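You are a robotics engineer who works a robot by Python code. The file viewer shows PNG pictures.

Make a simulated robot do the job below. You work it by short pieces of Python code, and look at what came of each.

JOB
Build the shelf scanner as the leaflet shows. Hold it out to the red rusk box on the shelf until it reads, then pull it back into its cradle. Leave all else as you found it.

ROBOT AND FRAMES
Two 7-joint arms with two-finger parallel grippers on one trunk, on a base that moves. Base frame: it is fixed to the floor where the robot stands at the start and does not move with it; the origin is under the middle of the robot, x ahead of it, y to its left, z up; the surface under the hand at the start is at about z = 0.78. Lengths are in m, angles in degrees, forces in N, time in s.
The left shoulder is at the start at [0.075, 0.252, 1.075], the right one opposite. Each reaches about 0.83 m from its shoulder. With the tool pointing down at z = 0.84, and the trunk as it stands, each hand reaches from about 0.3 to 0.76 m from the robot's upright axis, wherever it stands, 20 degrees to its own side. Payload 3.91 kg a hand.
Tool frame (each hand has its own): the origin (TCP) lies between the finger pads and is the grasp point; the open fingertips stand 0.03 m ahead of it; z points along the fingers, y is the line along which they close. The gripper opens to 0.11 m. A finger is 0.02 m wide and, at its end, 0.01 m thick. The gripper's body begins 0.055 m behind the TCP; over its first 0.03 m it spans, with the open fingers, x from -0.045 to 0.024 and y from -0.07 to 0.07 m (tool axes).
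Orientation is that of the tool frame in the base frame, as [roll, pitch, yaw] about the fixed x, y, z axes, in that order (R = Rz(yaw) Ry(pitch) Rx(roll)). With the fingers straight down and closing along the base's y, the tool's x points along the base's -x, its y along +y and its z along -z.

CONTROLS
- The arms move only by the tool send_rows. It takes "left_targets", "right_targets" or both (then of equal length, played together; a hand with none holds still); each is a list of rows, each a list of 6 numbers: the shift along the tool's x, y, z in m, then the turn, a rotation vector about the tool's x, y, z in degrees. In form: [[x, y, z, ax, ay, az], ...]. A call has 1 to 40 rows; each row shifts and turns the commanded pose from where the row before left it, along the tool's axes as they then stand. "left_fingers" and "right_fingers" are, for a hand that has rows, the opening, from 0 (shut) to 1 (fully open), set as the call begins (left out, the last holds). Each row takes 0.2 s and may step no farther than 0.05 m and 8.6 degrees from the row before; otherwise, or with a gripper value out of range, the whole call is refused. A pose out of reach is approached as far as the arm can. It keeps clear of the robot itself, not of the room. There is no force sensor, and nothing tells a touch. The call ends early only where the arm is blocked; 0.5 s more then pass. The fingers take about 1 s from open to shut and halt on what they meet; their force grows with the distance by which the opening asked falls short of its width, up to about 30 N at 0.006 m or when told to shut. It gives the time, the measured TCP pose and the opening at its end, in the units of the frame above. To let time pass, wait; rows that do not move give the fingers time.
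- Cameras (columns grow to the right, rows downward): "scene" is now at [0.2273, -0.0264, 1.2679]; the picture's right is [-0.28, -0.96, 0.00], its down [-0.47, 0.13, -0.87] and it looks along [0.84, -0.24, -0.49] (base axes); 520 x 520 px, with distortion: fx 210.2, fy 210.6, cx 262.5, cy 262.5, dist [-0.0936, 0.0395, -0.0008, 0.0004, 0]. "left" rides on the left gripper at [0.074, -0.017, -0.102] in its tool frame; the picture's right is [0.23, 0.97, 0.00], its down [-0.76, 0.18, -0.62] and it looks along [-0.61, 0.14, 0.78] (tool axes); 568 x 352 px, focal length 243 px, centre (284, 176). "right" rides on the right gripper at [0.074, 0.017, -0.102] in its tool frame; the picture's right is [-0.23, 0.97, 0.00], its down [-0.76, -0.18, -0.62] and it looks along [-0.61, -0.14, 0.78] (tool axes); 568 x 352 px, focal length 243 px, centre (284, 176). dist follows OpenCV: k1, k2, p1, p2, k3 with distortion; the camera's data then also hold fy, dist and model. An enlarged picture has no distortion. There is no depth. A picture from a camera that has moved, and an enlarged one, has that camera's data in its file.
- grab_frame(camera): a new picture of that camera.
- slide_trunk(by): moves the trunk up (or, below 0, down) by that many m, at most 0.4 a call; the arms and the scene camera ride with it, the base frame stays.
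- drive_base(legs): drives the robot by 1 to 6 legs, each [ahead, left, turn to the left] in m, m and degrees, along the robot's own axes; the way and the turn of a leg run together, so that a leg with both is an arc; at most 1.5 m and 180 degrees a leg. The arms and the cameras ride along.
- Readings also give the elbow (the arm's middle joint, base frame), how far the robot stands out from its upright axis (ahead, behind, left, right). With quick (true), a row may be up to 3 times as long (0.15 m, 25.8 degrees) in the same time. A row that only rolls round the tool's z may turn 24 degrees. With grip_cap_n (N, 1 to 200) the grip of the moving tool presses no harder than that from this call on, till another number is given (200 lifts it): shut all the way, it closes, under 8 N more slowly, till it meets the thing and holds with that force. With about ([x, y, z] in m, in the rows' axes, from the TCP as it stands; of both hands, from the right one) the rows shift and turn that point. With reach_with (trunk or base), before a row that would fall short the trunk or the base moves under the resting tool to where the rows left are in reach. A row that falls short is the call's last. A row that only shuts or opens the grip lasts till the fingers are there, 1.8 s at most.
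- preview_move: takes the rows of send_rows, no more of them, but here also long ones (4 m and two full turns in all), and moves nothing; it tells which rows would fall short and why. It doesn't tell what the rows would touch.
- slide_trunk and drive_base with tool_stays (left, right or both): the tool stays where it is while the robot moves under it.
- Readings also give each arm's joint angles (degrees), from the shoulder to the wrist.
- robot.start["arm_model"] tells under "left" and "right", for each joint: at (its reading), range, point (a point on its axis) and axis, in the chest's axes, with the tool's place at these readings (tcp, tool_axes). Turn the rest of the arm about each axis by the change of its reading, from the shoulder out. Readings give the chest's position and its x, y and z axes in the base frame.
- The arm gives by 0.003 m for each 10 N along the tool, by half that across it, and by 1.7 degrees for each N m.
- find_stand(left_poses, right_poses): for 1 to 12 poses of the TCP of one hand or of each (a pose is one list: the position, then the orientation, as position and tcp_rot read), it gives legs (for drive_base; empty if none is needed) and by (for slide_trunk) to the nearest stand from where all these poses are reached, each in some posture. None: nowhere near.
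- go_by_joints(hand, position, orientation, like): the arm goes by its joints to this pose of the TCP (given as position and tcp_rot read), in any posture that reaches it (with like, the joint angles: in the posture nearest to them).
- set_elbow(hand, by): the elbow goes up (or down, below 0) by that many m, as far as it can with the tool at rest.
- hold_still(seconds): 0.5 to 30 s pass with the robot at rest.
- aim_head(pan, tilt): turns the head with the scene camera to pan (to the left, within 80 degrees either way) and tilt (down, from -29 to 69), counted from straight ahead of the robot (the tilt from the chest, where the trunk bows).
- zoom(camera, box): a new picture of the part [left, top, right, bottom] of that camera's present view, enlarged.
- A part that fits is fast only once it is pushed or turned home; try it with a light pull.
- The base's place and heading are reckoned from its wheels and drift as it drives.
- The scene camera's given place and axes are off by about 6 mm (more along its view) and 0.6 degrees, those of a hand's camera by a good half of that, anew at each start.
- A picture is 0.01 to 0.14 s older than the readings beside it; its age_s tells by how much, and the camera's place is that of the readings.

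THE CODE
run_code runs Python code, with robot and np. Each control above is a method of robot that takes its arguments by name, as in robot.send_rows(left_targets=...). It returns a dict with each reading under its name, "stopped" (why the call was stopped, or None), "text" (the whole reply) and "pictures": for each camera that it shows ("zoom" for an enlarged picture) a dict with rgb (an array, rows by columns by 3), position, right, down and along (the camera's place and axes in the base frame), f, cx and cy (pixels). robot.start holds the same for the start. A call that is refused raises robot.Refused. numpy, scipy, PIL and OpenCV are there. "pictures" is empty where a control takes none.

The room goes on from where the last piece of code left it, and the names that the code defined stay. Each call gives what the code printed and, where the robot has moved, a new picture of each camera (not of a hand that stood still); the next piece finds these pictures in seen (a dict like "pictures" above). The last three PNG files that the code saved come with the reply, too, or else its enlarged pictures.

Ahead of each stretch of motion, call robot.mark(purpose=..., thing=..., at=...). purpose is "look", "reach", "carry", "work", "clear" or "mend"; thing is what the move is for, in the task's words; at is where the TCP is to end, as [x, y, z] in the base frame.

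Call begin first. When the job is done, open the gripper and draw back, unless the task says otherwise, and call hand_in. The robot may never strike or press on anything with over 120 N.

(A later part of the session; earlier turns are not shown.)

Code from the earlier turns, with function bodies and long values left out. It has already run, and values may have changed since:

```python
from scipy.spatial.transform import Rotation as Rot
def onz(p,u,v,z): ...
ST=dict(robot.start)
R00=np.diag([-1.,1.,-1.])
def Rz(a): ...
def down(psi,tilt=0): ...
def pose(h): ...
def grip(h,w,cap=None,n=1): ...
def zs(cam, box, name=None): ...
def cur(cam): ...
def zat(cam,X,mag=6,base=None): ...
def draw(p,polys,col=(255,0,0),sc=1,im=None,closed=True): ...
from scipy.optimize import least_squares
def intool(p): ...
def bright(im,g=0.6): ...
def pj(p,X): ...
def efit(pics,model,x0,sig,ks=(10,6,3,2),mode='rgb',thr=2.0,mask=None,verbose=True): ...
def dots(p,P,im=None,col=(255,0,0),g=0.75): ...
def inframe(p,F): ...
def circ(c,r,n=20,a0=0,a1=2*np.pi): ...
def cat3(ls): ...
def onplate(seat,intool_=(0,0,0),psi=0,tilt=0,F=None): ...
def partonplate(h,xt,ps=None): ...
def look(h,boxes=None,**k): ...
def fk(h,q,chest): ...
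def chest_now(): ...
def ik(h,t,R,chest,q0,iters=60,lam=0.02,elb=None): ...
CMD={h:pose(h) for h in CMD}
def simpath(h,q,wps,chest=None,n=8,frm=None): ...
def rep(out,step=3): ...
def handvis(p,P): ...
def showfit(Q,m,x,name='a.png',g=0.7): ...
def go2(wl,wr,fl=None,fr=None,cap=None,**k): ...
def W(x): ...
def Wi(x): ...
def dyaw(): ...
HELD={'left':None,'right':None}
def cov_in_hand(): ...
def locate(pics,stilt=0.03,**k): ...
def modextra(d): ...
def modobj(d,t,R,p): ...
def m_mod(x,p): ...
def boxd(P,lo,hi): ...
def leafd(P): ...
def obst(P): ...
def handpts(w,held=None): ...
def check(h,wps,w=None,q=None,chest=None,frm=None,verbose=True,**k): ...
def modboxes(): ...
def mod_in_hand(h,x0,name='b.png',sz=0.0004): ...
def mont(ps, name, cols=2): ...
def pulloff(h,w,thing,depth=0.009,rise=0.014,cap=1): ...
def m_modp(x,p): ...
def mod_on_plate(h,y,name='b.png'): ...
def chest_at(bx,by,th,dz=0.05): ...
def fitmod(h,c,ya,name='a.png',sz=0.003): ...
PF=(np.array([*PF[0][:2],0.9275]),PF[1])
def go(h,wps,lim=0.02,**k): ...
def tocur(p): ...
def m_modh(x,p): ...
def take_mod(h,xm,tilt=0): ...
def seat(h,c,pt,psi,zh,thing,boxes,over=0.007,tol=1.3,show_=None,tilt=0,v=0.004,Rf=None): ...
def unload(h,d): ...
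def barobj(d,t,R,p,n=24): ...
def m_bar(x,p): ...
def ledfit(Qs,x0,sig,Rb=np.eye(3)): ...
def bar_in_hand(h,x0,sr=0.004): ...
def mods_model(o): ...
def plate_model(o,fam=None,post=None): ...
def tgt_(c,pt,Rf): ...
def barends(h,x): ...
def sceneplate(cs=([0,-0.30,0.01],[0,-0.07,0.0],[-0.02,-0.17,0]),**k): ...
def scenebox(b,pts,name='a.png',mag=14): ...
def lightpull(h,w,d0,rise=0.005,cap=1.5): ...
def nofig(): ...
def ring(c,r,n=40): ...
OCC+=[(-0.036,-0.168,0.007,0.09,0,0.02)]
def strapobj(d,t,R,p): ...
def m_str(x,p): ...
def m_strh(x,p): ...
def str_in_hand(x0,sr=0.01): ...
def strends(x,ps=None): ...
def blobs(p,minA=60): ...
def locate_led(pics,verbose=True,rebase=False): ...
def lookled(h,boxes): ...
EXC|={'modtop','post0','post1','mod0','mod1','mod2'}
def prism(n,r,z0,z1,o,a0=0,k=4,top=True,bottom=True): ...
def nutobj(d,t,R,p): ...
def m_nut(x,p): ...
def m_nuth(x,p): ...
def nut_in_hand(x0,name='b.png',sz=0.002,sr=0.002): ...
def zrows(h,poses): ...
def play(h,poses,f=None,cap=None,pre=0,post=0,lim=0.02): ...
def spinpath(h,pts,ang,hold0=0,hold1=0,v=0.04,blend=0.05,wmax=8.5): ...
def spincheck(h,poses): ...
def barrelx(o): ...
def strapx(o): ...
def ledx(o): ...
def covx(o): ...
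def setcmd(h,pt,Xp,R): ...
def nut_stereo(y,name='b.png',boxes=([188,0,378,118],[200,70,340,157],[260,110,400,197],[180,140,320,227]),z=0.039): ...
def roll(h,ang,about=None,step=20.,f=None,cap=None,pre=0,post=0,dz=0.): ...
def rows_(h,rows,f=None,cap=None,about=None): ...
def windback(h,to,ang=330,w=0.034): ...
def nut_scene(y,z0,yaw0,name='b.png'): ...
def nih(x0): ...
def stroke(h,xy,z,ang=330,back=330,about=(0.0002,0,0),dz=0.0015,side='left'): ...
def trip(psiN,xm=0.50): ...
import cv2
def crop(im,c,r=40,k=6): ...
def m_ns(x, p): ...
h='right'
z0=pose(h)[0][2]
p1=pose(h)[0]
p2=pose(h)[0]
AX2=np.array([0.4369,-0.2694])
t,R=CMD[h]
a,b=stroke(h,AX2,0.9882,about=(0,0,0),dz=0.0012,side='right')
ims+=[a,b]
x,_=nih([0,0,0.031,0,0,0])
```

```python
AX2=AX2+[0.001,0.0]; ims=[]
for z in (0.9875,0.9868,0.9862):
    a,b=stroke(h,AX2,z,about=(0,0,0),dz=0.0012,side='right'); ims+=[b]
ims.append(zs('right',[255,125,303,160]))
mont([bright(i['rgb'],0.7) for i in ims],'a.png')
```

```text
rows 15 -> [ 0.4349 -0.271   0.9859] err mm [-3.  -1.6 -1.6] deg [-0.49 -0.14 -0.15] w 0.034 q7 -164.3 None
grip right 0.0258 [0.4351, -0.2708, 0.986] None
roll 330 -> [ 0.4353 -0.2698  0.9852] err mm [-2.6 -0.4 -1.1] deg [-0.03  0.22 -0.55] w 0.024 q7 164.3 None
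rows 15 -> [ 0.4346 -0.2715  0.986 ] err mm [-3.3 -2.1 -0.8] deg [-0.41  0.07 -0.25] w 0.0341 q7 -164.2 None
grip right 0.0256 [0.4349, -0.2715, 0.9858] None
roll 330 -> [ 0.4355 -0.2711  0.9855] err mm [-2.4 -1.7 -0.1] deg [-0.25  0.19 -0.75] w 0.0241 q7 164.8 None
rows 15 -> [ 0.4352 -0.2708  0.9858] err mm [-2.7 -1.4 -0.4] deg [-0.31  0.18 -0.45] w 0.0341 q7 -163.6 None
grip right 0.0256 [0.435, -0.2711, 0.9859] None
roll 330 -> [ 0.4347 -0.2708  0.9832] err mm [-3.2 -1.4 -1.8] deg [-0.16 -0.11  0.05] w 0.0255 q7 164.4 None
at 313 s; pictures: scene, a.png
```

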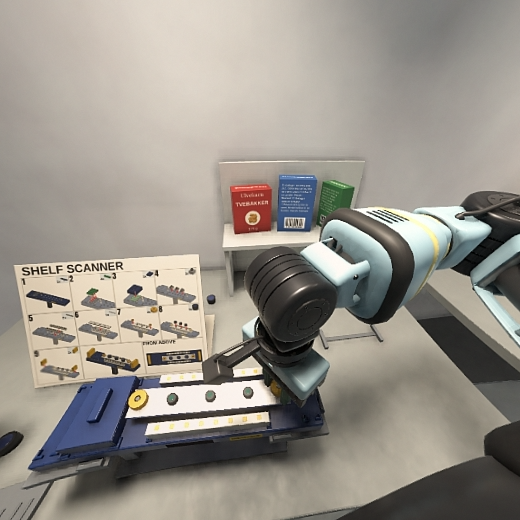

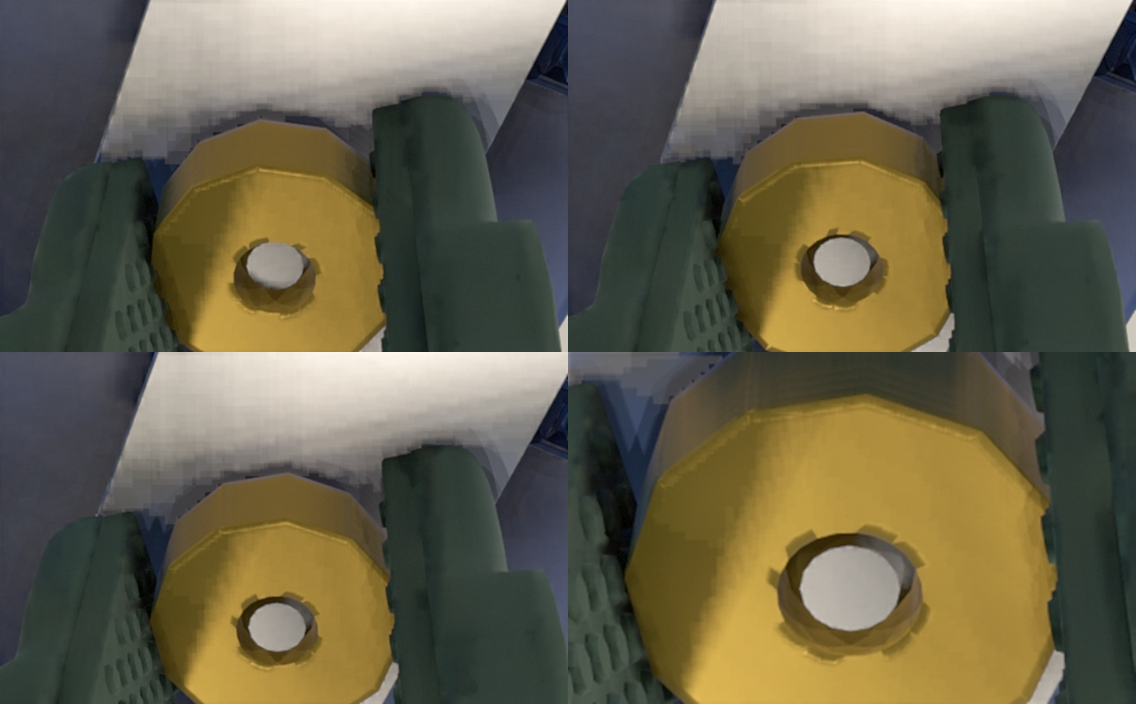

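```python
b0=ims[2]; c0=ims[3]
a,b=stroke(h,AX2,0.9852,ang=45,back=45,about=(0,0,0),dz=0.0,side='right'); c=zs('right',[255,125,303,160])
mont([bright(i['rgb'],0.7) for i in (b0,b,c0,c)],'a.png')
```

```text
rows 3 -> [ 0.4347 -0.2712  0.9831] err mm [-3.2 -1.8 -2.1] deg [-0.51 -0.01 -0.45] w 0.0337 q7 120.0 None
grip right 0.0257 [0.4341, -0.2707, 0.9845] None
roll 45 -> [ 0.4351 -0.2691  0.9841] err mm [-2.8  0.3 -1.1] deg [-0.36 -0.01 -0.45] w 0.0257 q7 164.8 None
at 316 s; pictures: scene, a.png
```

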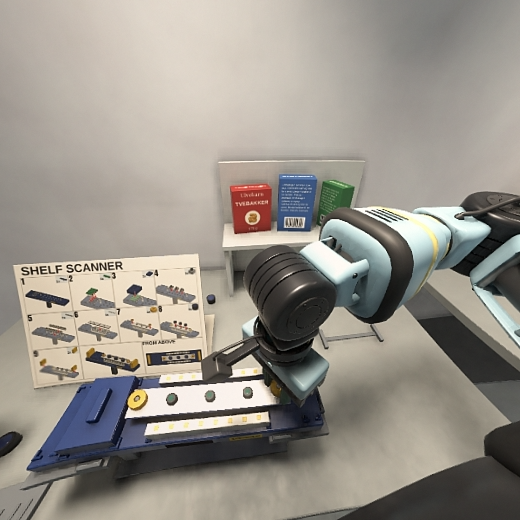

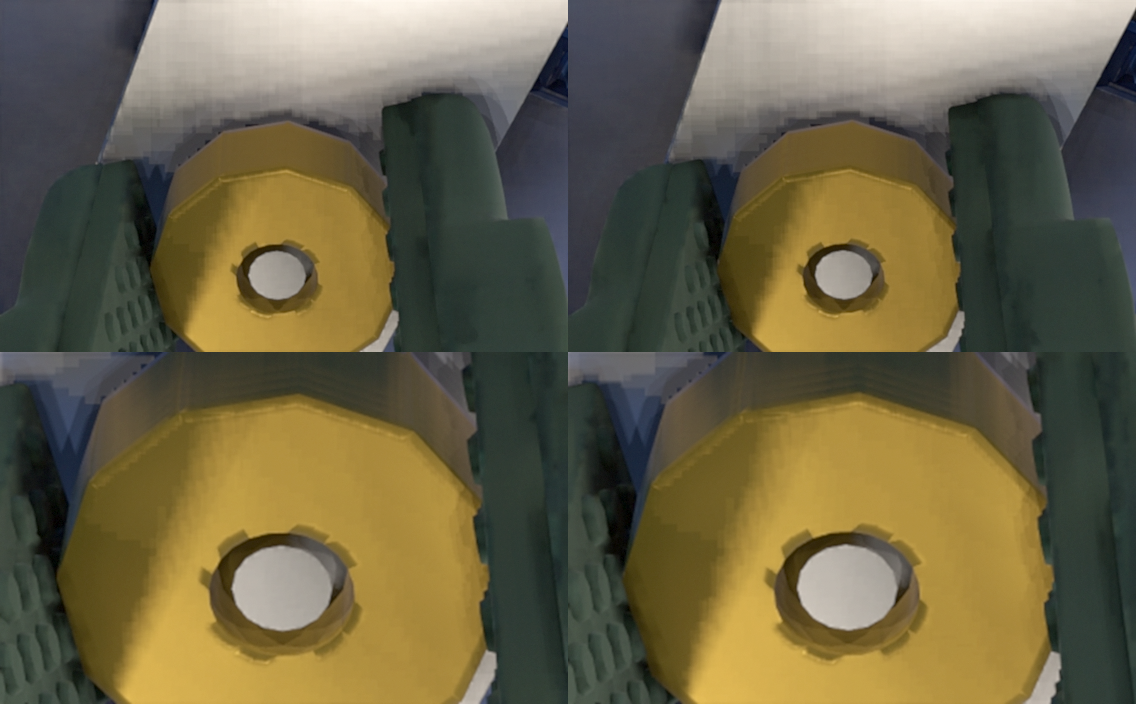

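```python
print(ST['chest position'],ST['trunk travel left (down, up)'],ST['robot x, y, heading'],ST['stands out'],ST['left_joint angles'])
s1=zs('scene',[180,240,270,330]); l1=zs('left',[0,0,568,352]); l2=zs('left',[230,80,330,142])
mont([s1,l1,l2],'a.png')
```

```text
[0.1316, -0.2365, 1.1343] [-0.392, 0.122] [0.082, -0.2425, 9.7] [0.512, 0.295, 0.633, 0.451] [133.6, 72.7, -116.5, 106.1, 91.5, -77.9, 22.4]
at 316 s; pictures: a.png
```

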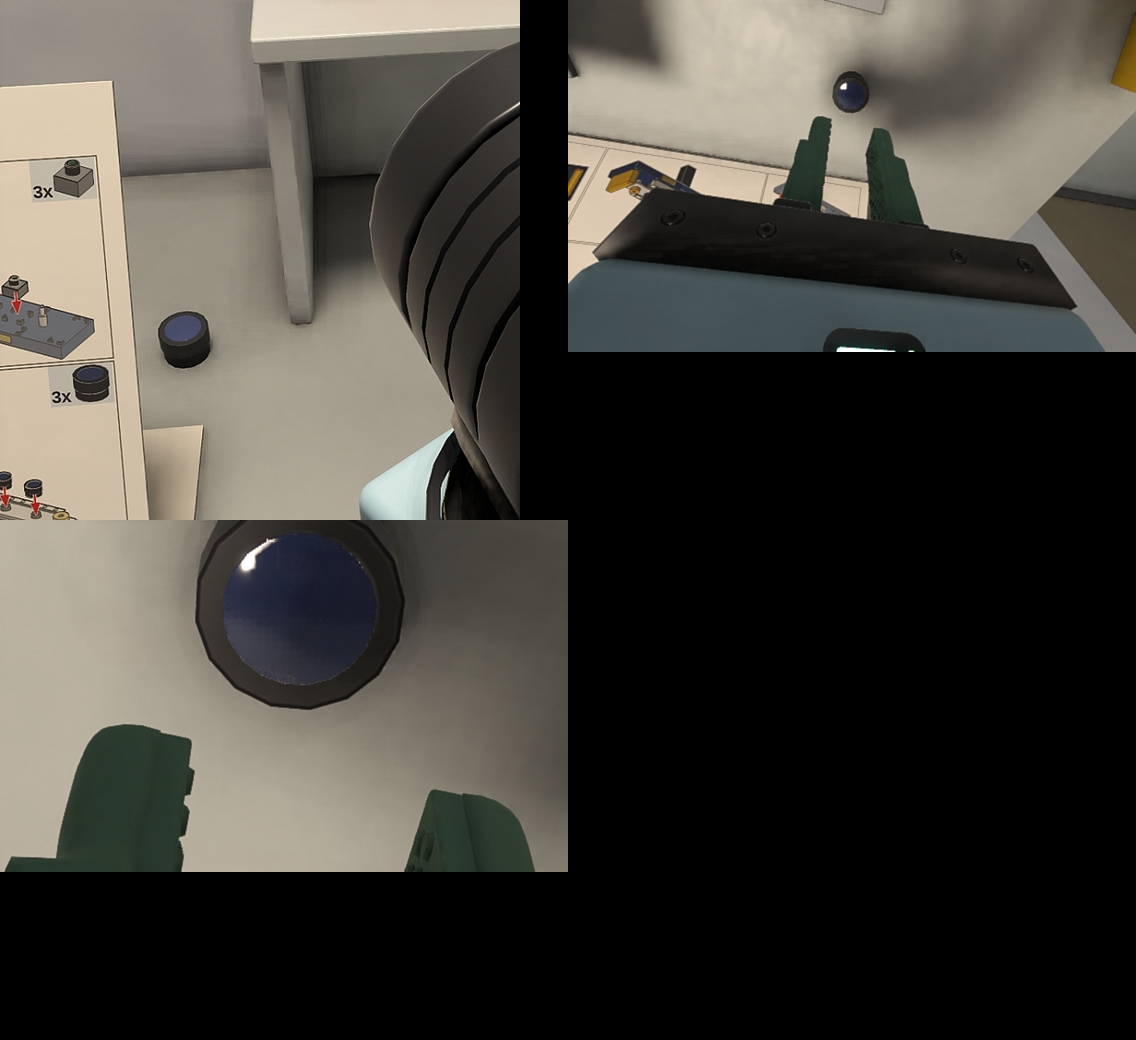

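```python
def clear_cfg(h,q,chest,w=0.05,held=None):
    p,R,pts,ax=fk(h,q,chest); H=p+handpts(w,held)@R.T; out={}
    A=np.vstack([pts[i]+np.linspace(0,1,8)[:,None]*(pts[j]-pts[i]) for i,j in((1,3),(3,4),(4,5),(5,6))]); Wr=p+np.linspace(-0.12,-0.26,6)[:,None]*R[:,2]
    for part,P,r_ in(('hand',H,0),('arm',A,0.058),('wrist',Wr,0.05)):
        for n,d in obst(P).items():
            if n=='table' and part=='hand': continue
            out[part+'-'+n]=float(d.min()-r_)
    return out
def short(o,lim=0.06): return ', '.join('%s %.3f'%(k,v) for k,v in sorted(o.items(),key=lambda z:z[1]) if v<lim)
LCw=W([0.8165,-0.0995,0.8135]); LBw=W([0.883,0.262,0.8135]); BBw=W([0.945,0.30,0.83]); BAw=W([0.35,0.44,0.83]); LAw=W([0.455,0.2586,0.8135])
print(LCw,LBw,BBw,BAw,LAw,dyaw())
qR=np.array(ST['right_joint angles']); qR[6]=0
p,R,pts,ax=fk('right',qR,chest_now()); print([ (np.round(R.T@(k-p),3)).tolist() for k in pts[4:]], np.linalg.norm(pts[3]-pts[1]),np.linalg.norm(pts[5]-pts[3]))
for st in [(0.2,-0.1,0,0.05),(0.2,-0.1,10,0.05),(0.2,-0.2,20,0.05),(0.2,-0.25,25,0.05),(0.2,-0.25,25,0.12),(0.2,-0.2,15,0.12),(0.2,-0.3,30,0.05)]:
    ch=chest_at(*st); print(st)
    for psi in (-30,0,30,60,90):
        q,e,pts=ik('right',LCw,down(psi),ch,qR); print('  psi',psi,'e%.3f'%e,q.round().astype(int),'elb',pts[3].round(2),short(clear_cfg('right',q,ch)))
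mont([np.zeros((8,8,3),np.uint8)],'a.png')
```

```text
[ 0.8153 -0.1113  0.8135] [0.8902 0.2485 0.8135] [0.9531 0.285  0.83  ] [0.3616 0.439  0.83  ] [0.4623 0.2551 0.8135] -1.3441941348747966
[[0.209, 0.0, -0.199], [-0.0, 0.0, -0.19], [-0.0, 0.0, -0.135]] 0.334142789681834 0.3087611846843864
(0.2, -0.1, 0, 0.05)
  psi -30 e0.000 [ 108   -3 -101   43   91  -76   77] elb [ 0.59 -0.31  1.08] arm-shelf -0.009, wrist-shelf -0.001, hand-shelf 0.006, arm-leaf 0.015, arm-boxes 0.051, wrist-leaf 0.054, hand-leaf 0.055, wrist-boxes 0.060
  psi 0 e0.000 [ 108   -3 -100   43   91  -77   47] elb [ 0.59 -0.31  1.07] arm-shelf -0.009, wrist-shelf -0.001, hand-shelf 0.000, arm-leaf 0.015, arm-boxes 0.051, wrist-leaf 0.054, hand-leaf 0.060, wrist-boxes 0.060
  psi 30 e0.000 [ 107   -3 -100   43   90  -77   17] elb [ 0.59 -0.31  1.07] arm-shelf -0.009, wrist-shelf -0.001, hand-shelf 0.000, arm-leaf 0.015, arm-boxes 0.051, wrist-leaf 0.054, hand-leaf 0.055, wrist-boxes 0.060
  psi 60 e0.000 [107  -3 -99  43  90 -77 -13] elb [ 0.59 -0.31  1.07] arm-shelf -0.009, wrist-shelf -0.001, hand-shelf 0.000, arm-leaf 0.015, arm-boxes 0.051, wrist-leaf 0.054, wrist-boxes 0.060
  psi 90 e0.000 [107  -2 -99  43  89 -77 -43] elb [ 0.59 -0.31  1.07] arm-shelf -0.009, wrist-shelf -0.001, hand-shelf 0.000, arm-leaf 0.015, arm-boxes 0.051, hand-boxes 0.052, wrist-leaf 0.054, wrist-boxes 0.060
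(0.2, -0.1, 10, 0.05)
  psi -30 e0.000 [ 110   17 -102   65   90  -74   89] elb [ 0.64 -0.35  1.09] arm-shelf -0.011, wrist-shelf -0.001, hand-shelf 0.006, arm-leaf 0.030, arm-boxes 0.045, wrist-leaf 0.054, hand-leaf 0.055, wrist-boxes 0.060
  psi 0 e0.000 [ 109   17 -101   65   89  -75   59] elb [ 0.64 -0.35  1.08] arm-shelf -0.011, wrist-shelf -0.001, hand-shelf 0.000, arm-leaf 0.030, arm-boxes 0.045, wrist-leaf 0.054, hand-leaf 0.060, wrist-boxes 0.060
  psi 30 e0.000 [ 109   17 -101   65   89  -75   29] elb [ 0.64 -0.35  1.08] arm-shelf -0.011, wrist-shelf -0.001, hand-shelf 0.000, arm-leaf 0.030, arm-boxes 0.045, wrist-leaf 0.054, hand-leaf 0.055, wrist-boxes 0.060
  psi 60 e0.000 [ 109   17 -100   65   88  -75   -1] elb [ 0.63 -0.35  1.08] arm-shelf -0.011, wrist-shelf -0.001, hand-shelf 0.000, arm-leaf 0.030, arm-boxes 0.045, wrist-leaf 0.054, wrist-boxes 0.060
  psi 90 e0.000 [ 109   17 -100   65   88  -76  -31] elb [ 0.63 -0.35  1.08] arm-shelf -0.011, wrist-shelf -0.001, hand-shelf 0.000, arm-leaf 0.030, arm-boxes 0.045, hand-boxes 0.052, wrist-leaf 0.054, wrist-boxes 0.060
(0.2, -0.2, 20, 0.05)
  psi -30 e0.000 [ 110   17 -102   64   90  -74   97] elb [ 0.67 -0.37  1.09] arm-shelf -0.014, wrist-shelf -0.001, hand-shelf 0.006, arm-boxes 0.037, arm-leaf 0.038, wrist-leaf 0.054, hand-leaf 0.055, wrist-boxes 0.060
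  psi 0 e0.000 [ 109   17 -101   64   90  -75   67] elb [ 0.67 -0.37  1.09] arm-shelf -0.014, wrist-shelf -0.001, hand-shelf 0.000, arm-boxes 0.037, arm-leaf 0.038, wrist-leaf 0.054, hand-leaf 0.060, wrist-boxes 0.060
  psi 30 e0.000 [ 109   17 -101   64   89  -75   37] elb [ 0.67 -0.37  1.08] arm-shelf -0.015, wrist-shelf -0.001, hand-shelf 0.000, arm-boxes 0.037, arm-leaf 0.038, wrist-leaf 0.054, hand-leaf 0.055, wrist-boxes 0.060
  psi 60 e0.000 [ 109   17 -100   64   89  -75    7] elb [ 0.67 -0.37  1.08] arm-shelf -0.015, wrist-shelf -0.001, hand-shelf 0.000, arm-boxes 0.037, arm-leaf 0.038, wrist-leaf 0.054, wrist-boxes 0.060
  psi 90 e0.000 [ 109   18 -100   64   88  -75  -23] elb [ 0.67 -0.37  1.08] arm-shelf -0.015, wrist-shelf -0.001, hand-shelf 0.000, arm-boxes 0.037, arm-leaf 0.038, hand-boxes 0.052, wrist-leaf 0.054, wrist-boxes 0.060
(0.2, -0.25, 25, 0.05)
  psi -30 e0.000 [ 110   17 -102   61   91  -74  100] elb [ 0.69 -0.38  1.09] arm-shelf -0.015, wrist-shelf -0.001, hand-shelf 0.006, arm-boxes 0.034, arm-leaf 0.041, wrist-leaf 0.054, hand-leaf 0.055, wrist-boxes 0.060
  psi 0 e0.000 [ 109   17 -101   61   90  -75   70] elb [ 0.69 -0.38  1.08] arm-shelf -0.016, wrist-shelf -0.001, hand-shelf 0.000, arm-boxes 0.034, arm-leaf 0.041, wrist-leaf 0.054, hand-leaf 0.060, wrist-boxes 0.060
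  psi 30 e0.000 [ 109   17 -101   61   90  -75   40] elb [ 0.68 -0.38  1.08] arm-shelf -0.016, wrist-shelf -0.001, hand-shelf 0.000, arm-boxes 0.034, arm-leaf 0.041, wrist-leaf 0.054, hand-leaf 0.055, wrist-boxes 0.060
  psi 60 e0.000 [ 109   17 -100   61   89  -75   10] elb [ 0.68 -0.38  1.08] arm-shelf -0.016, wrist-shelf -0.001, hand-shelf 0.000, arm-boxes 0.034, arm-leaf 0.041, wrist-leaf 0.054, wrist-boxes 0.060
  psi 90 e0.000 [ 109   17 -100   61   89  -76  -20] elb [ 0.68 -0.38  1.08] arm-shelf -0.016, wrist-shelf -0.001, hand-shelf 0.000, arm-boxes 0.034, arm-leaf 0.041, hand-boxes 0.052, wrist-leaf 0.054, wrist-boxes 0.060
(0.2, -0.25, 25, 0.12)
  psi -30 e0.000 [  91    6 -102   35   92  -69   86] elb [ 0.63 -0.33  1.11] arm-shelf -0.009, wrist-shelf -0.001, hand-shelf 0.006, arm-leaf 0.025, arm-boxes 0.046, wrist-leaf 0.054, hand-leaf 0.055, wrist-boxes 0.060
  psi 0 e0.000 [  91    6 -102   35   92  -69   56] elb [ 0.63 -0.33  1.11] arm-shelf -0.009, wrist-shelf -0.001, hand-shelf 0.000, arm-leaf 0.025, arm-boxes 0.046, wrist-leaf 0.054, hand-leaf 0.060, wrist-boxes 0.060
  psi 30 e0.000 [  91    6 -103   35   92  -69   26] elb [ 0.63 -0.33  1.11] arm-shelf -0.009, wrist-shelf -0.001, hand-shelf 0.000, arm-leaf 0.025, arm-boxes 0.046, wrist-leaf 0.054, hand-leaf 0.055, wrist-boxes 0.060
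  psi 60 e0.000 [  91    6 -103   35   92  -69   -4] elb [ 0.63 -0.33  1.11] arm-shelf -0.009, wrist-shelf -0.001, hand-shelf 0.000, arm-leaf 0.025, arm-boxes 0.046, wrist-leaf 0.054, wrist-boxes 0.060
  psi 90 e0.000 [  91    6 -103   35   93  -69  -34] elb [ 0.63 -0.33  1.11] arm-shelf -0.009, wrist-shelf -0.001, hand-shelf 0.000, arm-leaf 0.025, arm-boxes 0.046, hand-boxes 0.052, wrist-leaf 0.054, wrist-boxes 0.060
(0.2, -0.2, 15, 0.12)
  psi -30 e0.001 [  88  -13 -101    7   94  -71   66] elb [ 0.56 -0.26  1.1 ] arm-shelf -0.009, arm-leaf -0.003, wrist-shelf -0.001, hand-shelf 0.005, arm-boxes 0.052, wrist-leaf 0.053, hand-leaf 0.054, wrist-boxes 0.060
  psi 0 e0.001 [  89  -10 -101   14   94  -71   39] elb [ 0.57 -0.27  1.1 ] arm-shelf -0.009, wrist-shelf -0.001, hand-shelf 0.000, arm-leaf 0.002, arm-boxes 0.052, wrist-leaf 0.053, hand-leaf 0.059, wrist-boxes 0.060
  psi 30 e0.001 [  89  -11 -101   11   94  -71    8] elb [ 0.57 -0.27  1.1 ] arm-shelf -0.009, wrist-shelf -0.001, hand-shelf 0.000, arm-leaf 0.000, arm-boxes 0.052, wrist-leaf 0.053, hand-leaf 0.055, wrist-boxes 0.060
  psi 60 e0.001 [  89  -11 -101   11   94  -71  -22] elb [ 0.57 -0.27  1.1 ] arm-shelf -0.009, wrist-shelf -0.001, hand-shelf 0.000, arm-leaf 0.000, arm-boxes 0.052, wrist-leaf 0.053, wrist-boxes 0.060
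  psi 90 e0.001 [  89  -10 -101   12   94  -71  -51] elb [ 0.57 -0.27  1.1 ] arm-shelf -0.009, wrist-shelf -0.001, hand-shelf 0.000, arm-leaf 0.001, arm-boxes 0.052, hand-boxes 0.052, wrist-leaf 0.053, wrist-boxes 0.060
(0.2, -0.3, 30, 0.05)
  psi -30 e0.000 [ 109   17 -102   58   91  -75  102] elb [ 0.69 -0.38  1.08] arm-shelf -0.016, wrist-shelf -0.001, hand-shelf 0.006, arm-boxes 0.033, arm-leaf 0.042, wrist-leaf 0.054, hand-leaf 0.055, wrist-boxes 0.060
  psi 0 e0.000 [ 109   17 -101   58   91  -75   72] elb [ 0.69 -0.38  1.08] arm-shelf -0.016, wrist-shelf -0.001, hand-shelf 0.000, arm-boxes 0.033, arm-leaf 0.042, wrist-leaf 0.054, hand-leaf 0.060, wrist-boxes 0.060
  psi 30 e0.000 [ 109   17 -101   58   90  -75   42] elb [ 0.69 -0.38  1.08] arm-shelf -0.016, wrist-shelf -0.001, hand-shelf 0.000, arm-boxes 0.033, arm-leaf 0.042, wrist-leaf 0.054, hand-leaf 0.055, wrist-boxes 0.060
  psi 60 e0.000 [ 109   17 -100   58   90  -75   12] elb [ 0.69 -0.38  1.08] arm-shelf -0.016, wrist-shelf -0.001, hand-shelf 0.000, arm-boxes 0.033, arm-leaf 0.042, wrist-leaf 0.054, wrist-boxes 0.060
  psi 90 e0.000 [108  17 -99  58  89 -76 -18] elb [ 0.69 -0.38  1.08] arm-shelf -0.016, wrist-shelf -0.001, hand-shelf 0.000, arm-boxes 0.033, arm-leaf 0.043, hand-boxes 0.052, wrist-leaf 0.054, wrist-boxes 0.060
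at 316 s; pictures: a.png
```

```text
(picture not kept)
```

```python
Sa=[zat('scene',PF[0]+PF[1]@c,mag=8) for c in([0,0.04,0.01],[0,-0.12,0.02],[-0.03,-0.05,0.01],[0,-0.19,0.01])]; locate(Sa,sp=0.004,stilt=0.1,syaw=0.8)
l2=zs('left',[245,66,322,114]); s1=zat('scene',LAw-[0,0,0.025],mag=12); s2=zat('scene',LCw-[0,0,0.025],mag=16)
mont([bright(l2['rgb'],0.6),bright(s1['rgb'],0.6),bright(s2['rgb'],0.6)],'a.png')
```

```text
coarse [ 0.003 -0.001  0.     0.     0.     0.   ]
locate: shift mm [-3.3  0.6  2.1] [0.01 0.02 0.01] TCP on plate [-143.5 -236.7  385.7] rot [-55.06  -0.01  84.16]
at 316 s; pictures: a.png
```

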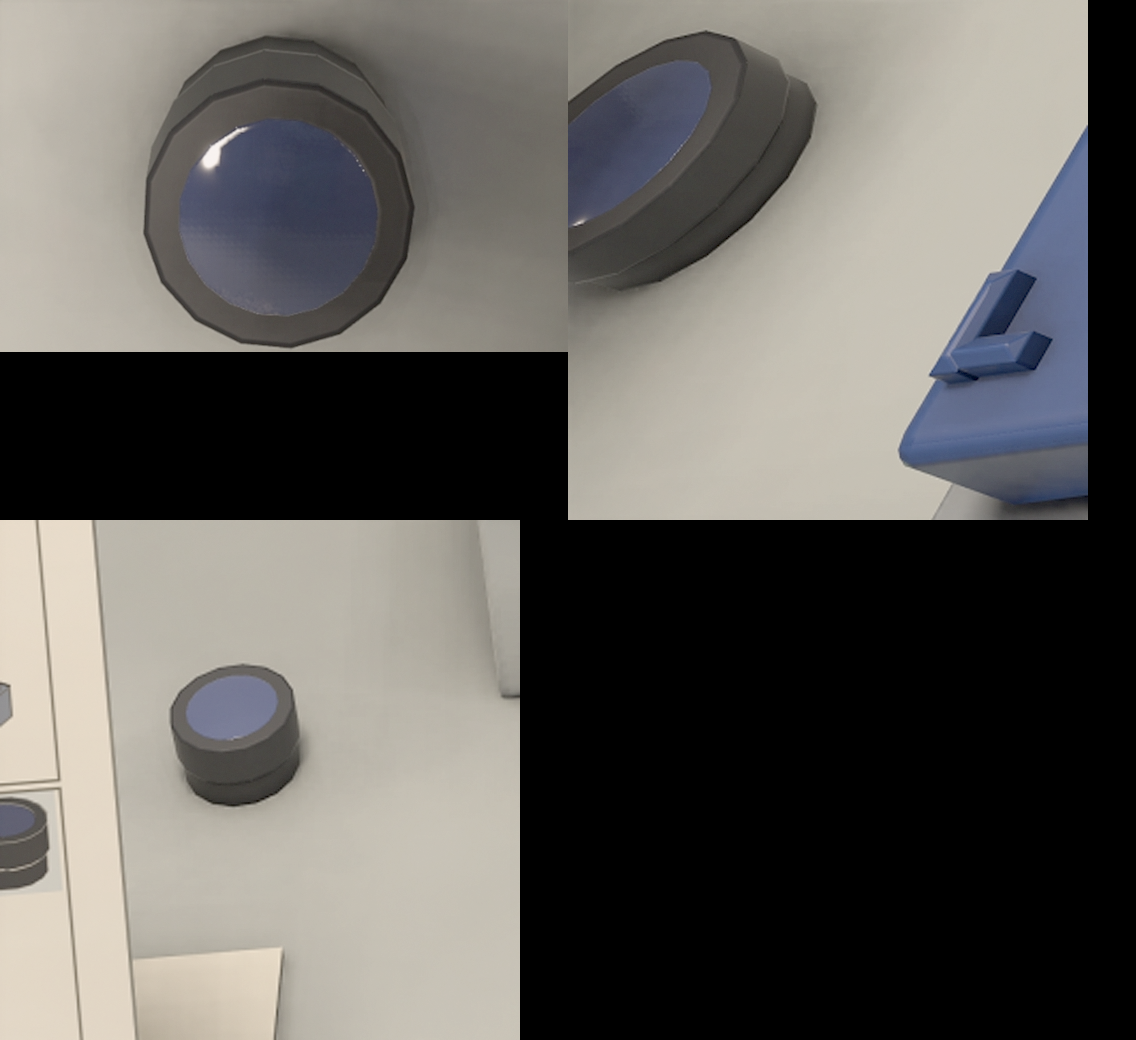

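```python
def lensobj(d,t,R,p,vis=True):
    o=R.T@(p['position']-t)
    L=prism(16,d[0],d[3],d[1]-0.0002,o,k=3)+[circ([0,0,d[1]],d[2],24)]
    lo=cat3(prism(16,d[4],0,d[3],o,k=3,top=False)); oh=o[:2]/np.linalg.norm(o[:2]); lo=(lo[0],lo[1],lo[2]&(lo[0][:,:2]@oh>0.7*d[4]))
    P,T,V=cat3(L+[lo]); P=P@R.T+t
    return P,T@R.T,(V&handvis(p,P) if vis else V)
def m_lensfree(x,p): return lensobj(x[4:9],x[:3],R00@Rz(np.degrees(x[3])+11.25),p)
p,R=pose('left'); print(p,R.round(3),ST['left_grip_width'])
qt=intool(l2); zt=(p[2]-0.7785); c=onz(qt,279,215,zt-0.02); print(c)
for a in (-0.13,0,0.13):
    x=efit([qt],m_lensfree,[c[0],c[1],zt,a,0.0150,0.02,0.0112,0.008,0.014],[.003,.003,.0001,.2,.002,.003,.002,.003,.001],ks=(14,8,4,2),thr=1.0)
showfit([qt],m_lensfree,x,'a.png',g=0.6); print(p+R@x[:3])
```

```text
[0.465  0.2544 0.892 ] [[-1.    -0.    -0.003]
 [ 0.     1.    -0.003]
 [ 0.003 -0.003 -1.   ]] 0.0239
[0.0024 0.0001 0.0935]
efit n 104 med px 0.40 x [ 0.0019  0.0001  0.1135 -0.2662  0.0151  0.0201  0.011   0.0045  0.014 ]
efit n 102 med px 0.30 x [0.0019 0.0001 0.1135 0.1245 0.0151 0.02   0.011  0.0043 0.014 ]
efit n 103 med px 0.28 x [0.0018 0.0001 0.1135 0.1243 0.0151 0.02   0.011  0.0043 0.014 ]
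[0.4628 0.2541 0.7785]
at 316 s; pictures: a.png
```

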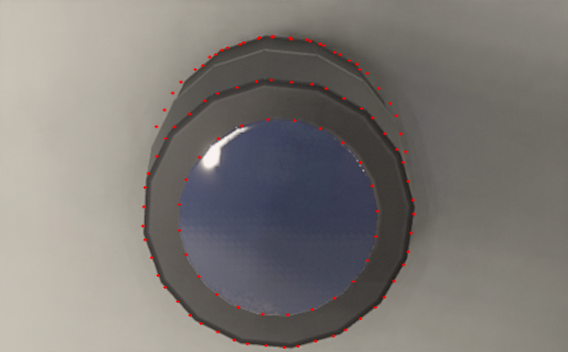

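```python
LENS=[0.0151,0.02,0.011,0.0085,0.014]
def m_lens(x,p): return lensobj(LENS,x[:3],Rot.from_rotvec([x[4],x[5],0]).as_matrix()@R00@Rz(np.degrees(x[3])+11.25),p)
s1=zat('scene',PF[0]+PF[1]@[0,-0.108,0.027],mag=16); s2=zat('scene',PF[0]+PF[1]@[0,-0.168,0.027],mag=16); r1=zs('right',[290,35,340,80])
mont([bright(s1['rgb'],0.45),bright(s2['rgb'],0.45),bright(r1['rgb'],0.45)],'a.png')
```

```text
at 316 s; pictures: a.png
```

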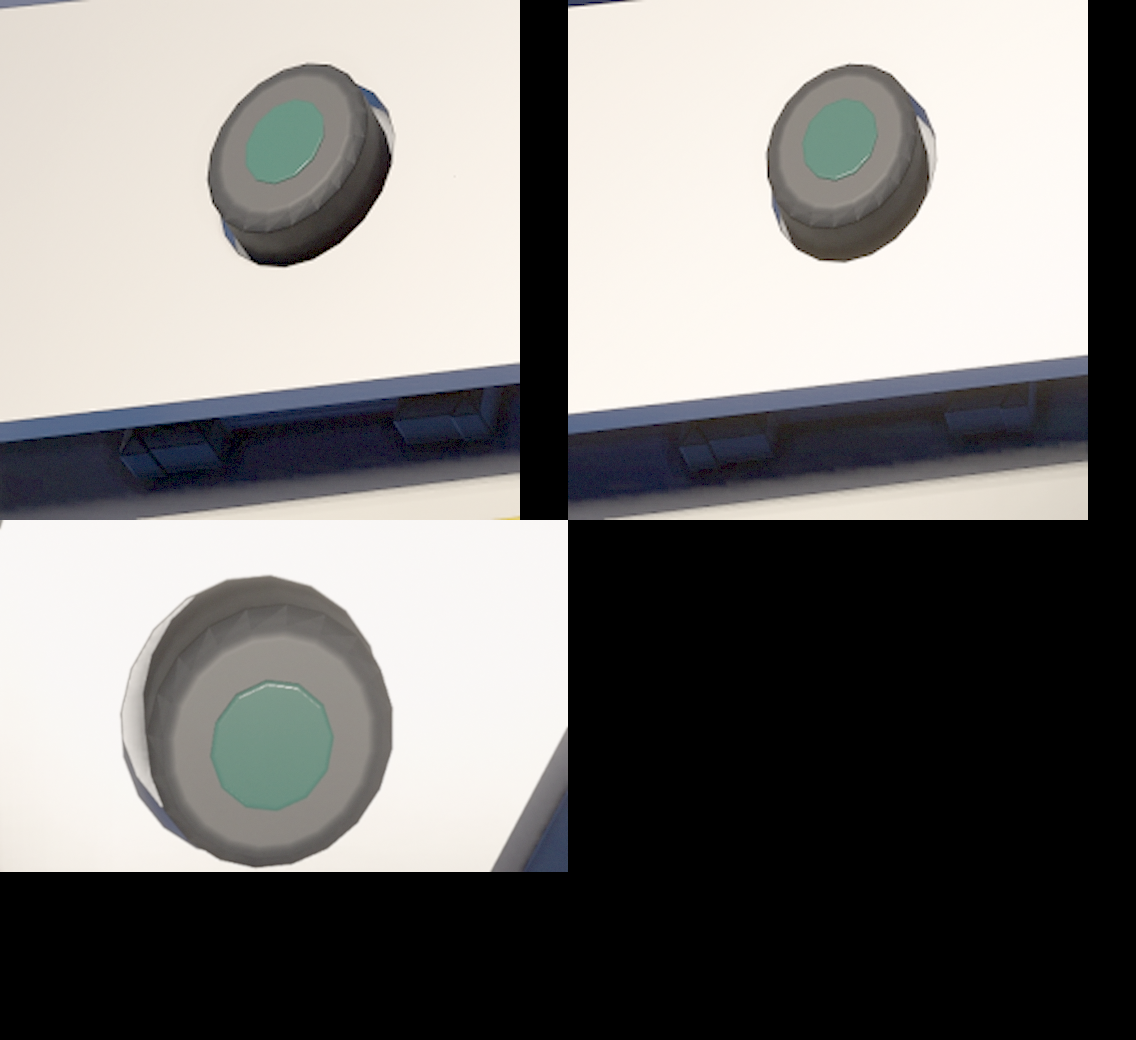

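```python
pL,RL=pose('left'); LAc=pL+RL@np.array([0.0018,0.0001,0.1135])
CMD['left']=pose('left')
gL=np.array([LAc[0],LAc[1],0.7785+0.0345])
wl=[(gL+[0,0,0.035],down(52.1)),(gL,down(52.1))]
t,R=CMD['right']; wr=[(t+[0,0,0.04],R),(np.array([0.47,-0.38,1.04]),down(-35)),(np.array([0.49,-0.52,1.03]),down(0))]
check('left',wl,w=0.05); check('right',wr,w=0.04)
q=np.array(ST['left_joint angles']); 
out=simpath('left',q,wl+[(gL+[0,0,0.06],down(60)),(np.array([0.44,0.17,1.02]),down(110)),(np.array([0.44,-0.05,1.04]),down(150)),(np.array([0.436,-0.221,1.0]),down(170))]); rep(out,5)
mont([np.zeros((8,8,3),np.uint8)],'a.png')
```

```text
left ik err 0.000 end q [ 125   70 -120  103   87  -66   75] | hand-table 0.001, hand-leaf 0.065, hand-scanner 0.069
right ik err 0.000 end q [ 128   78  -81  132  104 -102   66] | hand-scanner 0.012
[0.463 0.254 0.859] e0.000 clr 0.216 [ 130   72 -118  105   89  -73   62] elb [0.181 0.34  1.138]
[0.46  0.245 0.889] e0.000 clr 0.235 [ 134   73 -117  108   91  -77   90] elb [0.175 0.341 1.145]
[0.443 0.177 1.002] e0.000 clr 0.299 [ 146   71 -110  119  101  -91  141] elb [0.179 0.337 1.179]
[0.44  0.04  1.032] e0.057 clr 0.290 [ 169   42 -137  118  126  -70  171] elb [0.249 0.251 1.314]
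[ 0.439 -0.106  1.027] e0.146 clr 0.231 [ 169    8 -146  108  163  -51  171] elb [0.326 0.081 1.368]
[ 0.436 -0.221  1.   ] e0.241 clr 0.248 [ 169    4 -143  114  163  -35  171] elb [0.331 0.056 1.369]
at 316 s; pictures: a.png
```

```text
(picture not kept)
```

```python
out=simpath('left',q,wl+[(gL+[0,0,0.06],down(52)),(np.array([0.44,0.17,1.02]),down(55)),(np.array([0.44,-0.05,1.04]),down(60)),(np.array([0.436,-0.221,1.0]),down(65))]); rep(out,5)
robot.mark(purpose='clear',thing='right nut',at=list(wr[-1][0]))
grip('right',0.04)
robot.mark(purpose='reach',thing='near lens',at=list(gL))
go2(wl,wr,fl=0.05,v=0.035,blend=0.02)
q=intool(zs('left',[235,95,345,163])); 
c=onz(q,284,176,0.0145); 
x=efit([q],m_lens,[0,0,0.0345,0,0,0],[.003,.003,.002,.1,.002,.002],ks=(20,14,8,4,2),thr=1.0); showfit([q],m_lens,x,'a.png',g=0.6)
```

```text
[0.463 0.254 0.858] e0.000 clr 0.215 [ 130   72 -118  105   89  -73   62] elb [0.181 0.34  1.138]
[0.459 0.241 0.895] e0.000 clr 0.240 [ 134   73 -116  109   91  -78   77] elb [0.174 0.342 1.147]
[0.441 0.16  1.015] e0.000 clr 0.308 [ 146   69 -108  120  103  -92   95] elb [0.187 0.334 1.186]
[0.44  0.013 1.034] e0.000 clr 0.323 [ 147   48 -104  125  110  -86  123] elb [0.281 0.277 1.237]
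[ 0.438 -0.134  1.02 ] e0.000 clr 0.321 [ 145   23 -102  120  112  -77  145] elb [0.371 0.162 1.266]
[ 0.436 -0.221  1.   ] e0.000 clr 0.325 [ 143    7 -101  112  112  -74  154] elb [0.404 0.077 1.264]
grip right 0.0399 [0.4349, -0.2693, 0.9843] None
go2 left 10 rows -> [0.4641 0.2563 0.8116] err [ 1.3  2.2 -1.4] w 0.0496
go2 right 10 rows -> [ 0.4856 -0.522   1.0306] err [-4.4 -2.   0.6] w 0.0399
efit n 84 med px 0.37 x [0.0012 0.0005 0.0338 0.0036 0.001  0.0126]
at 319 s; pictures: scene, right, left, a.png
```

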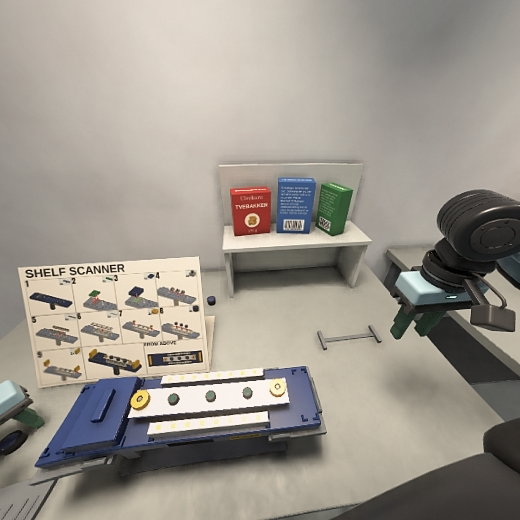

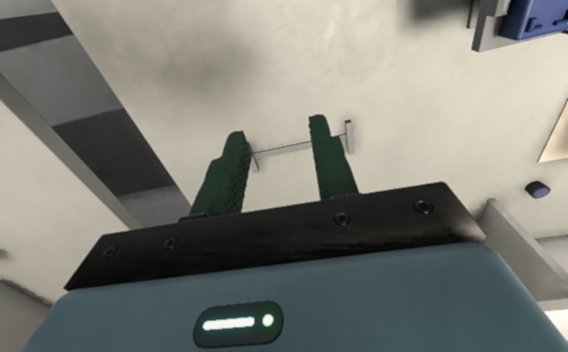

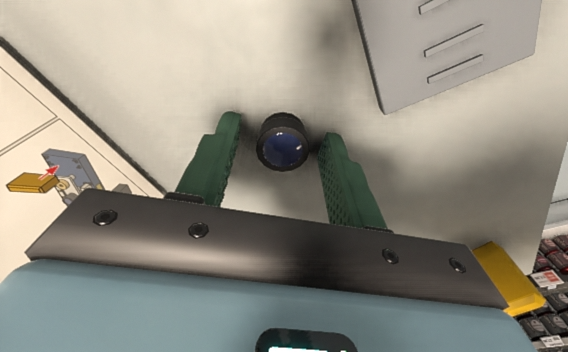

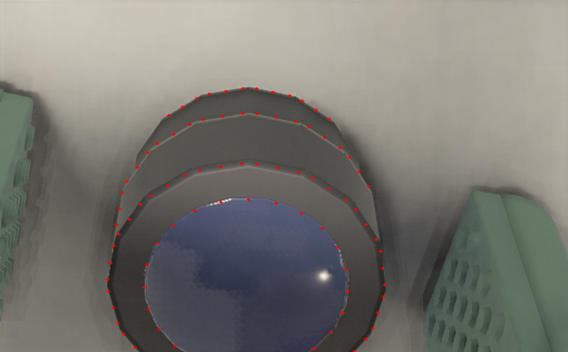

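```python
h='left'; grip(h,0.0,cap=200)
def lens_in_hand(h,x0,name='a.png',sz=0.0015):
    q=intool(zs(h,[228,102,338,176] if h=='left' else [222,102,332,176]))
    x=efit([q],m_lens,x0,[.002,.001,sz,.05,.002,.002],ks=(12,8,4,2),thr=1.0); showfit([q],m_lens,x,name,g=0.6); return x
xl=lens_in_hand(h,[0.0012,0,0.0338,0,0,0])
EXC|={'top0','top1'}; OCC+=[(0,-0.058,0.0135,0.0135,0.026,0.038),(0,-0.278,0.0135,0.0135,0.026,0.038)]
Sa=[zat('scene',PF[0]+PF[1]@c,mag=8) for c in([0,-0.30,0.01],[0,-0.12,0.02],[-0.03,-0.05,0.01],[0,-0.21,0.01],[0,0.03,0.01])]; locate(Sa,sp=0.004,stilt=0.1,syaw=0.8)
qs2=inframe(zat('scene',PF[0]+PF[1]@[0,-0.278,0.031],mag=14),PF); M=plate_model(qs2['position'])
mont([draw(qs2,[ring([0,-0.278,0.0378],0.0045),ring([0,-0.278,0.0378],0.0133)],im=dots(qs2,M[0][M[2]]),col=(0,255,255)),qs2],'b.png')
```

```text
grip left 0.0289 [0.4638, 0.2558, 0.813] None
efit n 85 med px 0.30 x [0.0008 0.0001 0.0334 0.009  0.0007 0.025 ]
coarse [ 0.003 -0.001  0.     0.     0.     0.   ]
locate: shift mm [-2.2  0.   1.8] [0.09 0.14 0.06] TCP on plate [-146.3 -238.   395.6] rot [-54.93  -0.08  84.2 ]
at 320 s; pictures: scene, left, a.png, b.png
```

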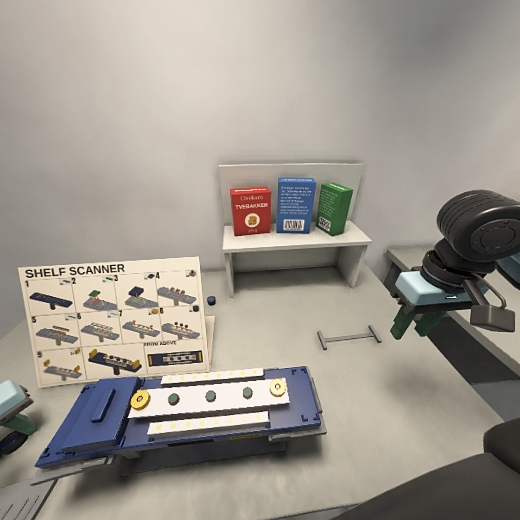

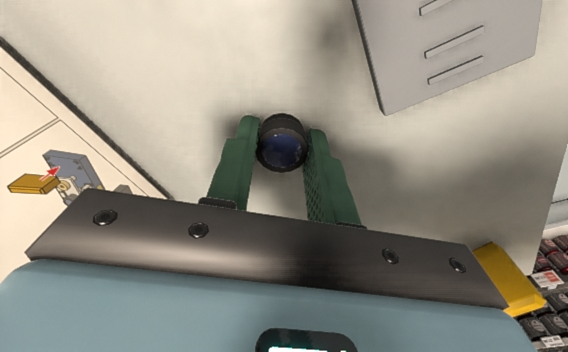

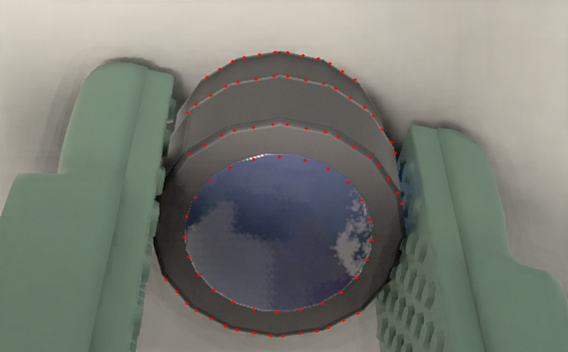

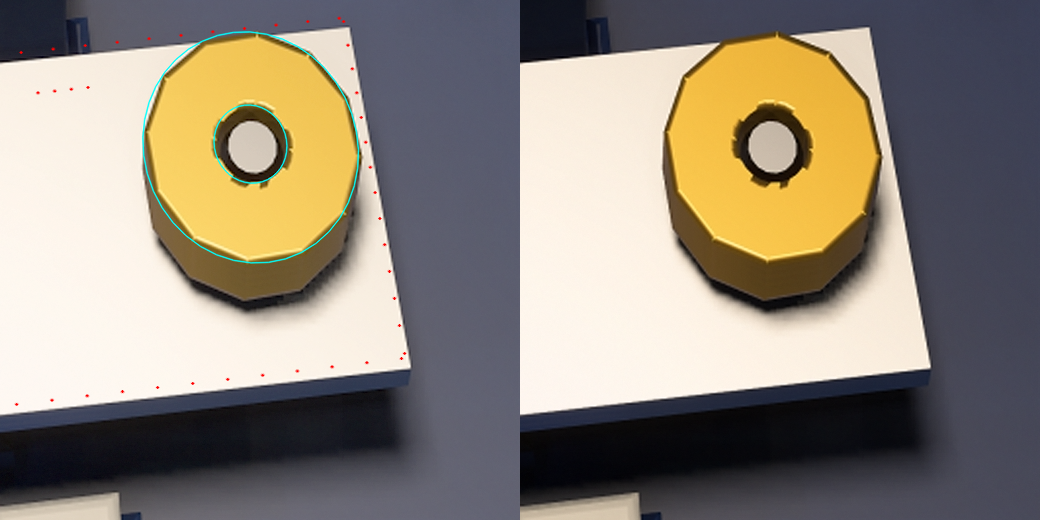

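```python
def barrel_xy(i):
    y=(-0.108,-0.168,-0.228)[i]; q=inframe(zat('scene',PF[0]+PF[1]@[0,y,0.028],mag=16),PF)
    m=lambda x,p: cat3([circ([x[0],y+x[1],0.0304],x[2],24)])
    im=q['rgb'].astype(int); k=(im[...,1]-im[...,0]>12)&(im[...,1]>=im[...,2]-3); v,u=np.nonzero(k); c=onz(q,u.mean(),v.mean(),0.0304); return c,k.sum()
for i in range(3): print(barrel_xy(i))
lt=xl[:3].copy(); tg=onplate([0,-0.228,0.040],lt,psi=72); t,R=CMD[h]
wps=[(t+[0,0,0.06],R),(np.array([0.445,0.17,1.025]),down(56)),(np.array([0.44,-0.05,1.04]),down(64)),(tg[0]+[0,0.01,0.025],tg[1]),tg]
HELD[h]=([(0,0,0.015,0.015,-0.02,0)],lt,np.eye(3)); check(h,wps[:-1],w=0.03,blend=0.04)
robot.mark(purpose='carry',thing='lens to the right camera module',at=list(tg[0]))
go(h,wps,v=0.045,blend=0.04); print(ST['left_joint angles'])
LNB=([190,0,380,118],[230,70,370,157],[170,110,310,197],[260,120,400,207],[260,0,400,87])
P,ps=look(h,boxes=LNB,show_=[0,1,2,3],sp=0.004,syaw=0.8); print(partonplate(h,lt,ps))
```

```text
(array([ 0.0003, -0.108 ,  0.0304]), np.int64(4610))
(array([-0.0001, -0.1683,  0.0304]), np.int64(4390))
(array([ 0.0001, -0.2283,  0.0304]), np.int64(4181))
left ik err 0.000 end q [143   9 -99 112 112 -77 161] | hand-table 0.024, hand-scanner 0.027
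go left 16 rows -> [ 0.43   -0.2213  0.9984] err mm [-4.1 -0.4 -2.5] deg [ 0.1  -0.35 -0.11] w 0.0289
[142.6, 6.4, -102.5, 112.6, 110.4, -72.6, 162.9]
coarse [ 0.002   0.      0.      0.      0.     -0.0087]
locate: shift mm [-0.2  0.4 -0.7] [-0.02  1.74  0.53] TCP on plate [  -3.3 -228.    69.9] rot [ 1.32  0.41 72.38]
[  -4.46 -228.74   36.51]
at 323 s; pictures: scene, left, a.png
```

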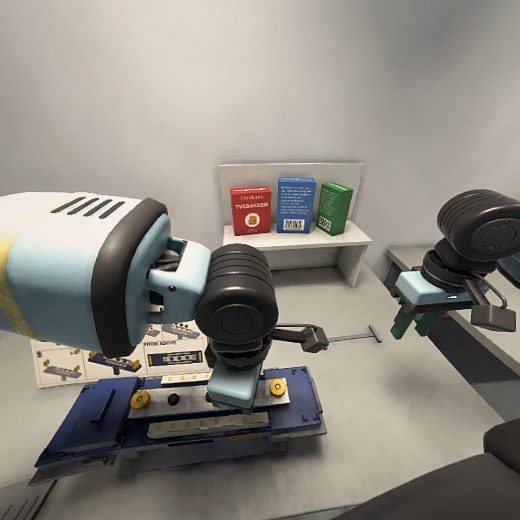

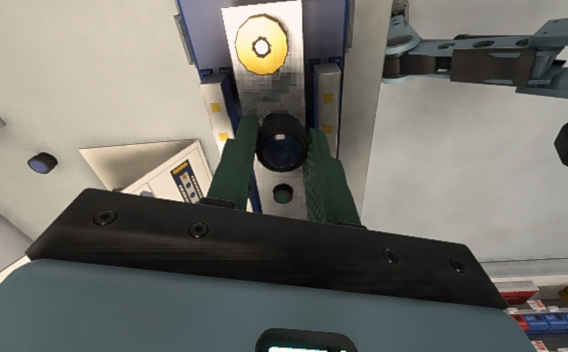

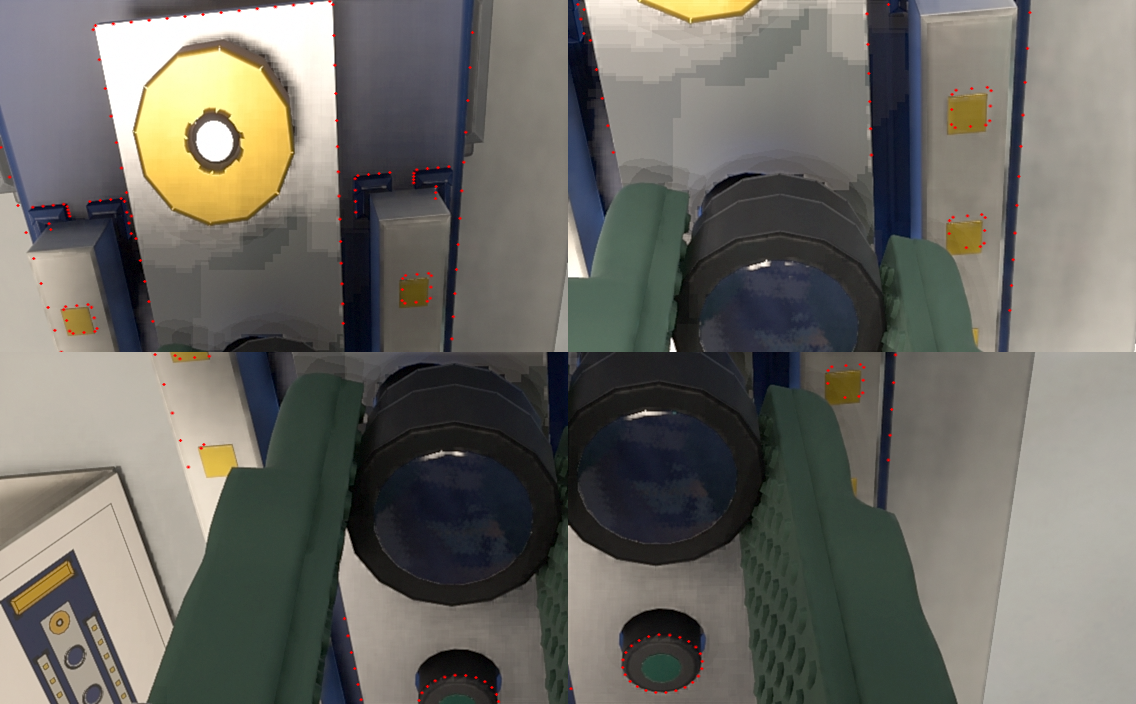

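```python
from scipy import ndimage as ndi
def blob(q,uv,kind):
    im=q['rgb'].astype(float); u,v=[int(round(a)) for a in uv]
    if kind=='green': k=(im[...,1]>1.12*im[...,0]+2)&(im[...,1]>=im[...,2]-4)
    elif kind=='blue': k=(im[...,2]>1.15*im[...,0]+2)
    else:
        g=im.mean(2); k=(g>0.6*np.median(g[max(v-5,0):v+5,max(u-5,0):u+5]))&(im[...,2]>0.7*im[...,0])
    k=ndi.binary_fill_holes(ndi.binary_opening(k,iterations=2)); lab,n=ndi.label(k); cs=ndi.center_of_mass(k,lab,range(1,n+1)); ar=ndi.sum(k,lab,range(1,n+1))
    i=min(range(n),key=lambda i:np.hypot(cs[i][1]-u,cs[i][0]-v)+(1e3 if ar[i]<150 else 0)); return np.array([cs[i][1],cs[i][0]]),ar[i]
FEAT={'p0':([0,-0.058,0.0369],'tip'),'p1':([0,-0.278,0.0369],'tip'),'b0':([0.0002,-0.108,0.0304],'green'),'b1':([0,-0.1683,0.0304],'green'),'b2':([0.0001,-0.2283,0.0304],'green')}
def ptsloc(h,names,ps0,name='b.png',extra=()):
    """TCP pose on the plate from marked points; tilt from the readings"""
    base=intool(cur(h)); t0,R0=PF[1].T@(ps0[0]-PF[0]),PF[1].T@pose(h)[1]; obs=[]; ims=[]
    for n in names:
        X=np.array(FEAT[n][0]); u,v=pj(base,(R0.T@(X-t0))[None])[0]; u=np.clip(u,45,523); v=np.clip(v,28,324)
        q=intool(zs(h,[u-45,v-28,u+45,v+28])); uv,a=blob(q,pj(q,(R0.T@(X-t0))[None])[0],FEAT[n][1]); obs.append((q,X,uv))
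        im=bright(q['rgb'],0.7).copy(); cv2.drawMarker(im,tuple(int(a) for a in uv),(255,0,0),cv2.MARKER_CROSS,14); ims.append(im)
    obs+=list(extra)
    def res(x):
        R=Rz(x[3])@R0; return np.concatenate([pj(q,(R.T@(X-t0-x[:3]))[None])[0]-uv for q,X,uv in obs]+[x[:3]/0.004,[x[3]/1.0]])
    s=least_squares(res,np.zeros(4),x_scale=[.001]*3+[.3]); x=s.x; print('ptsloc res',s.fun[:-4].round(1),'TCP on plate',((t0+x[:3])*1000).round(2),'dyaw %.2f'%x[3]); mont(ims,name)
    return PF[0]+PF[1]@(t0+x[:3]),PF[1]@Rz(x[3])@R0
ps2=ptsloc(h,['p1','b1'],ps); print(partonplate(h,lt,ps2), partonplate(h,lt,pose(h)))
```

```text
ptsloc res [ 0.  0.  0. -0.] TCP on plate [  -5.13 -228.12   69.17] dyaw 0.04
[  -5.27 -228.77   35.77] [  -3.89 -228.29   37.5 ]
at 323 s; pictures: b.png
```

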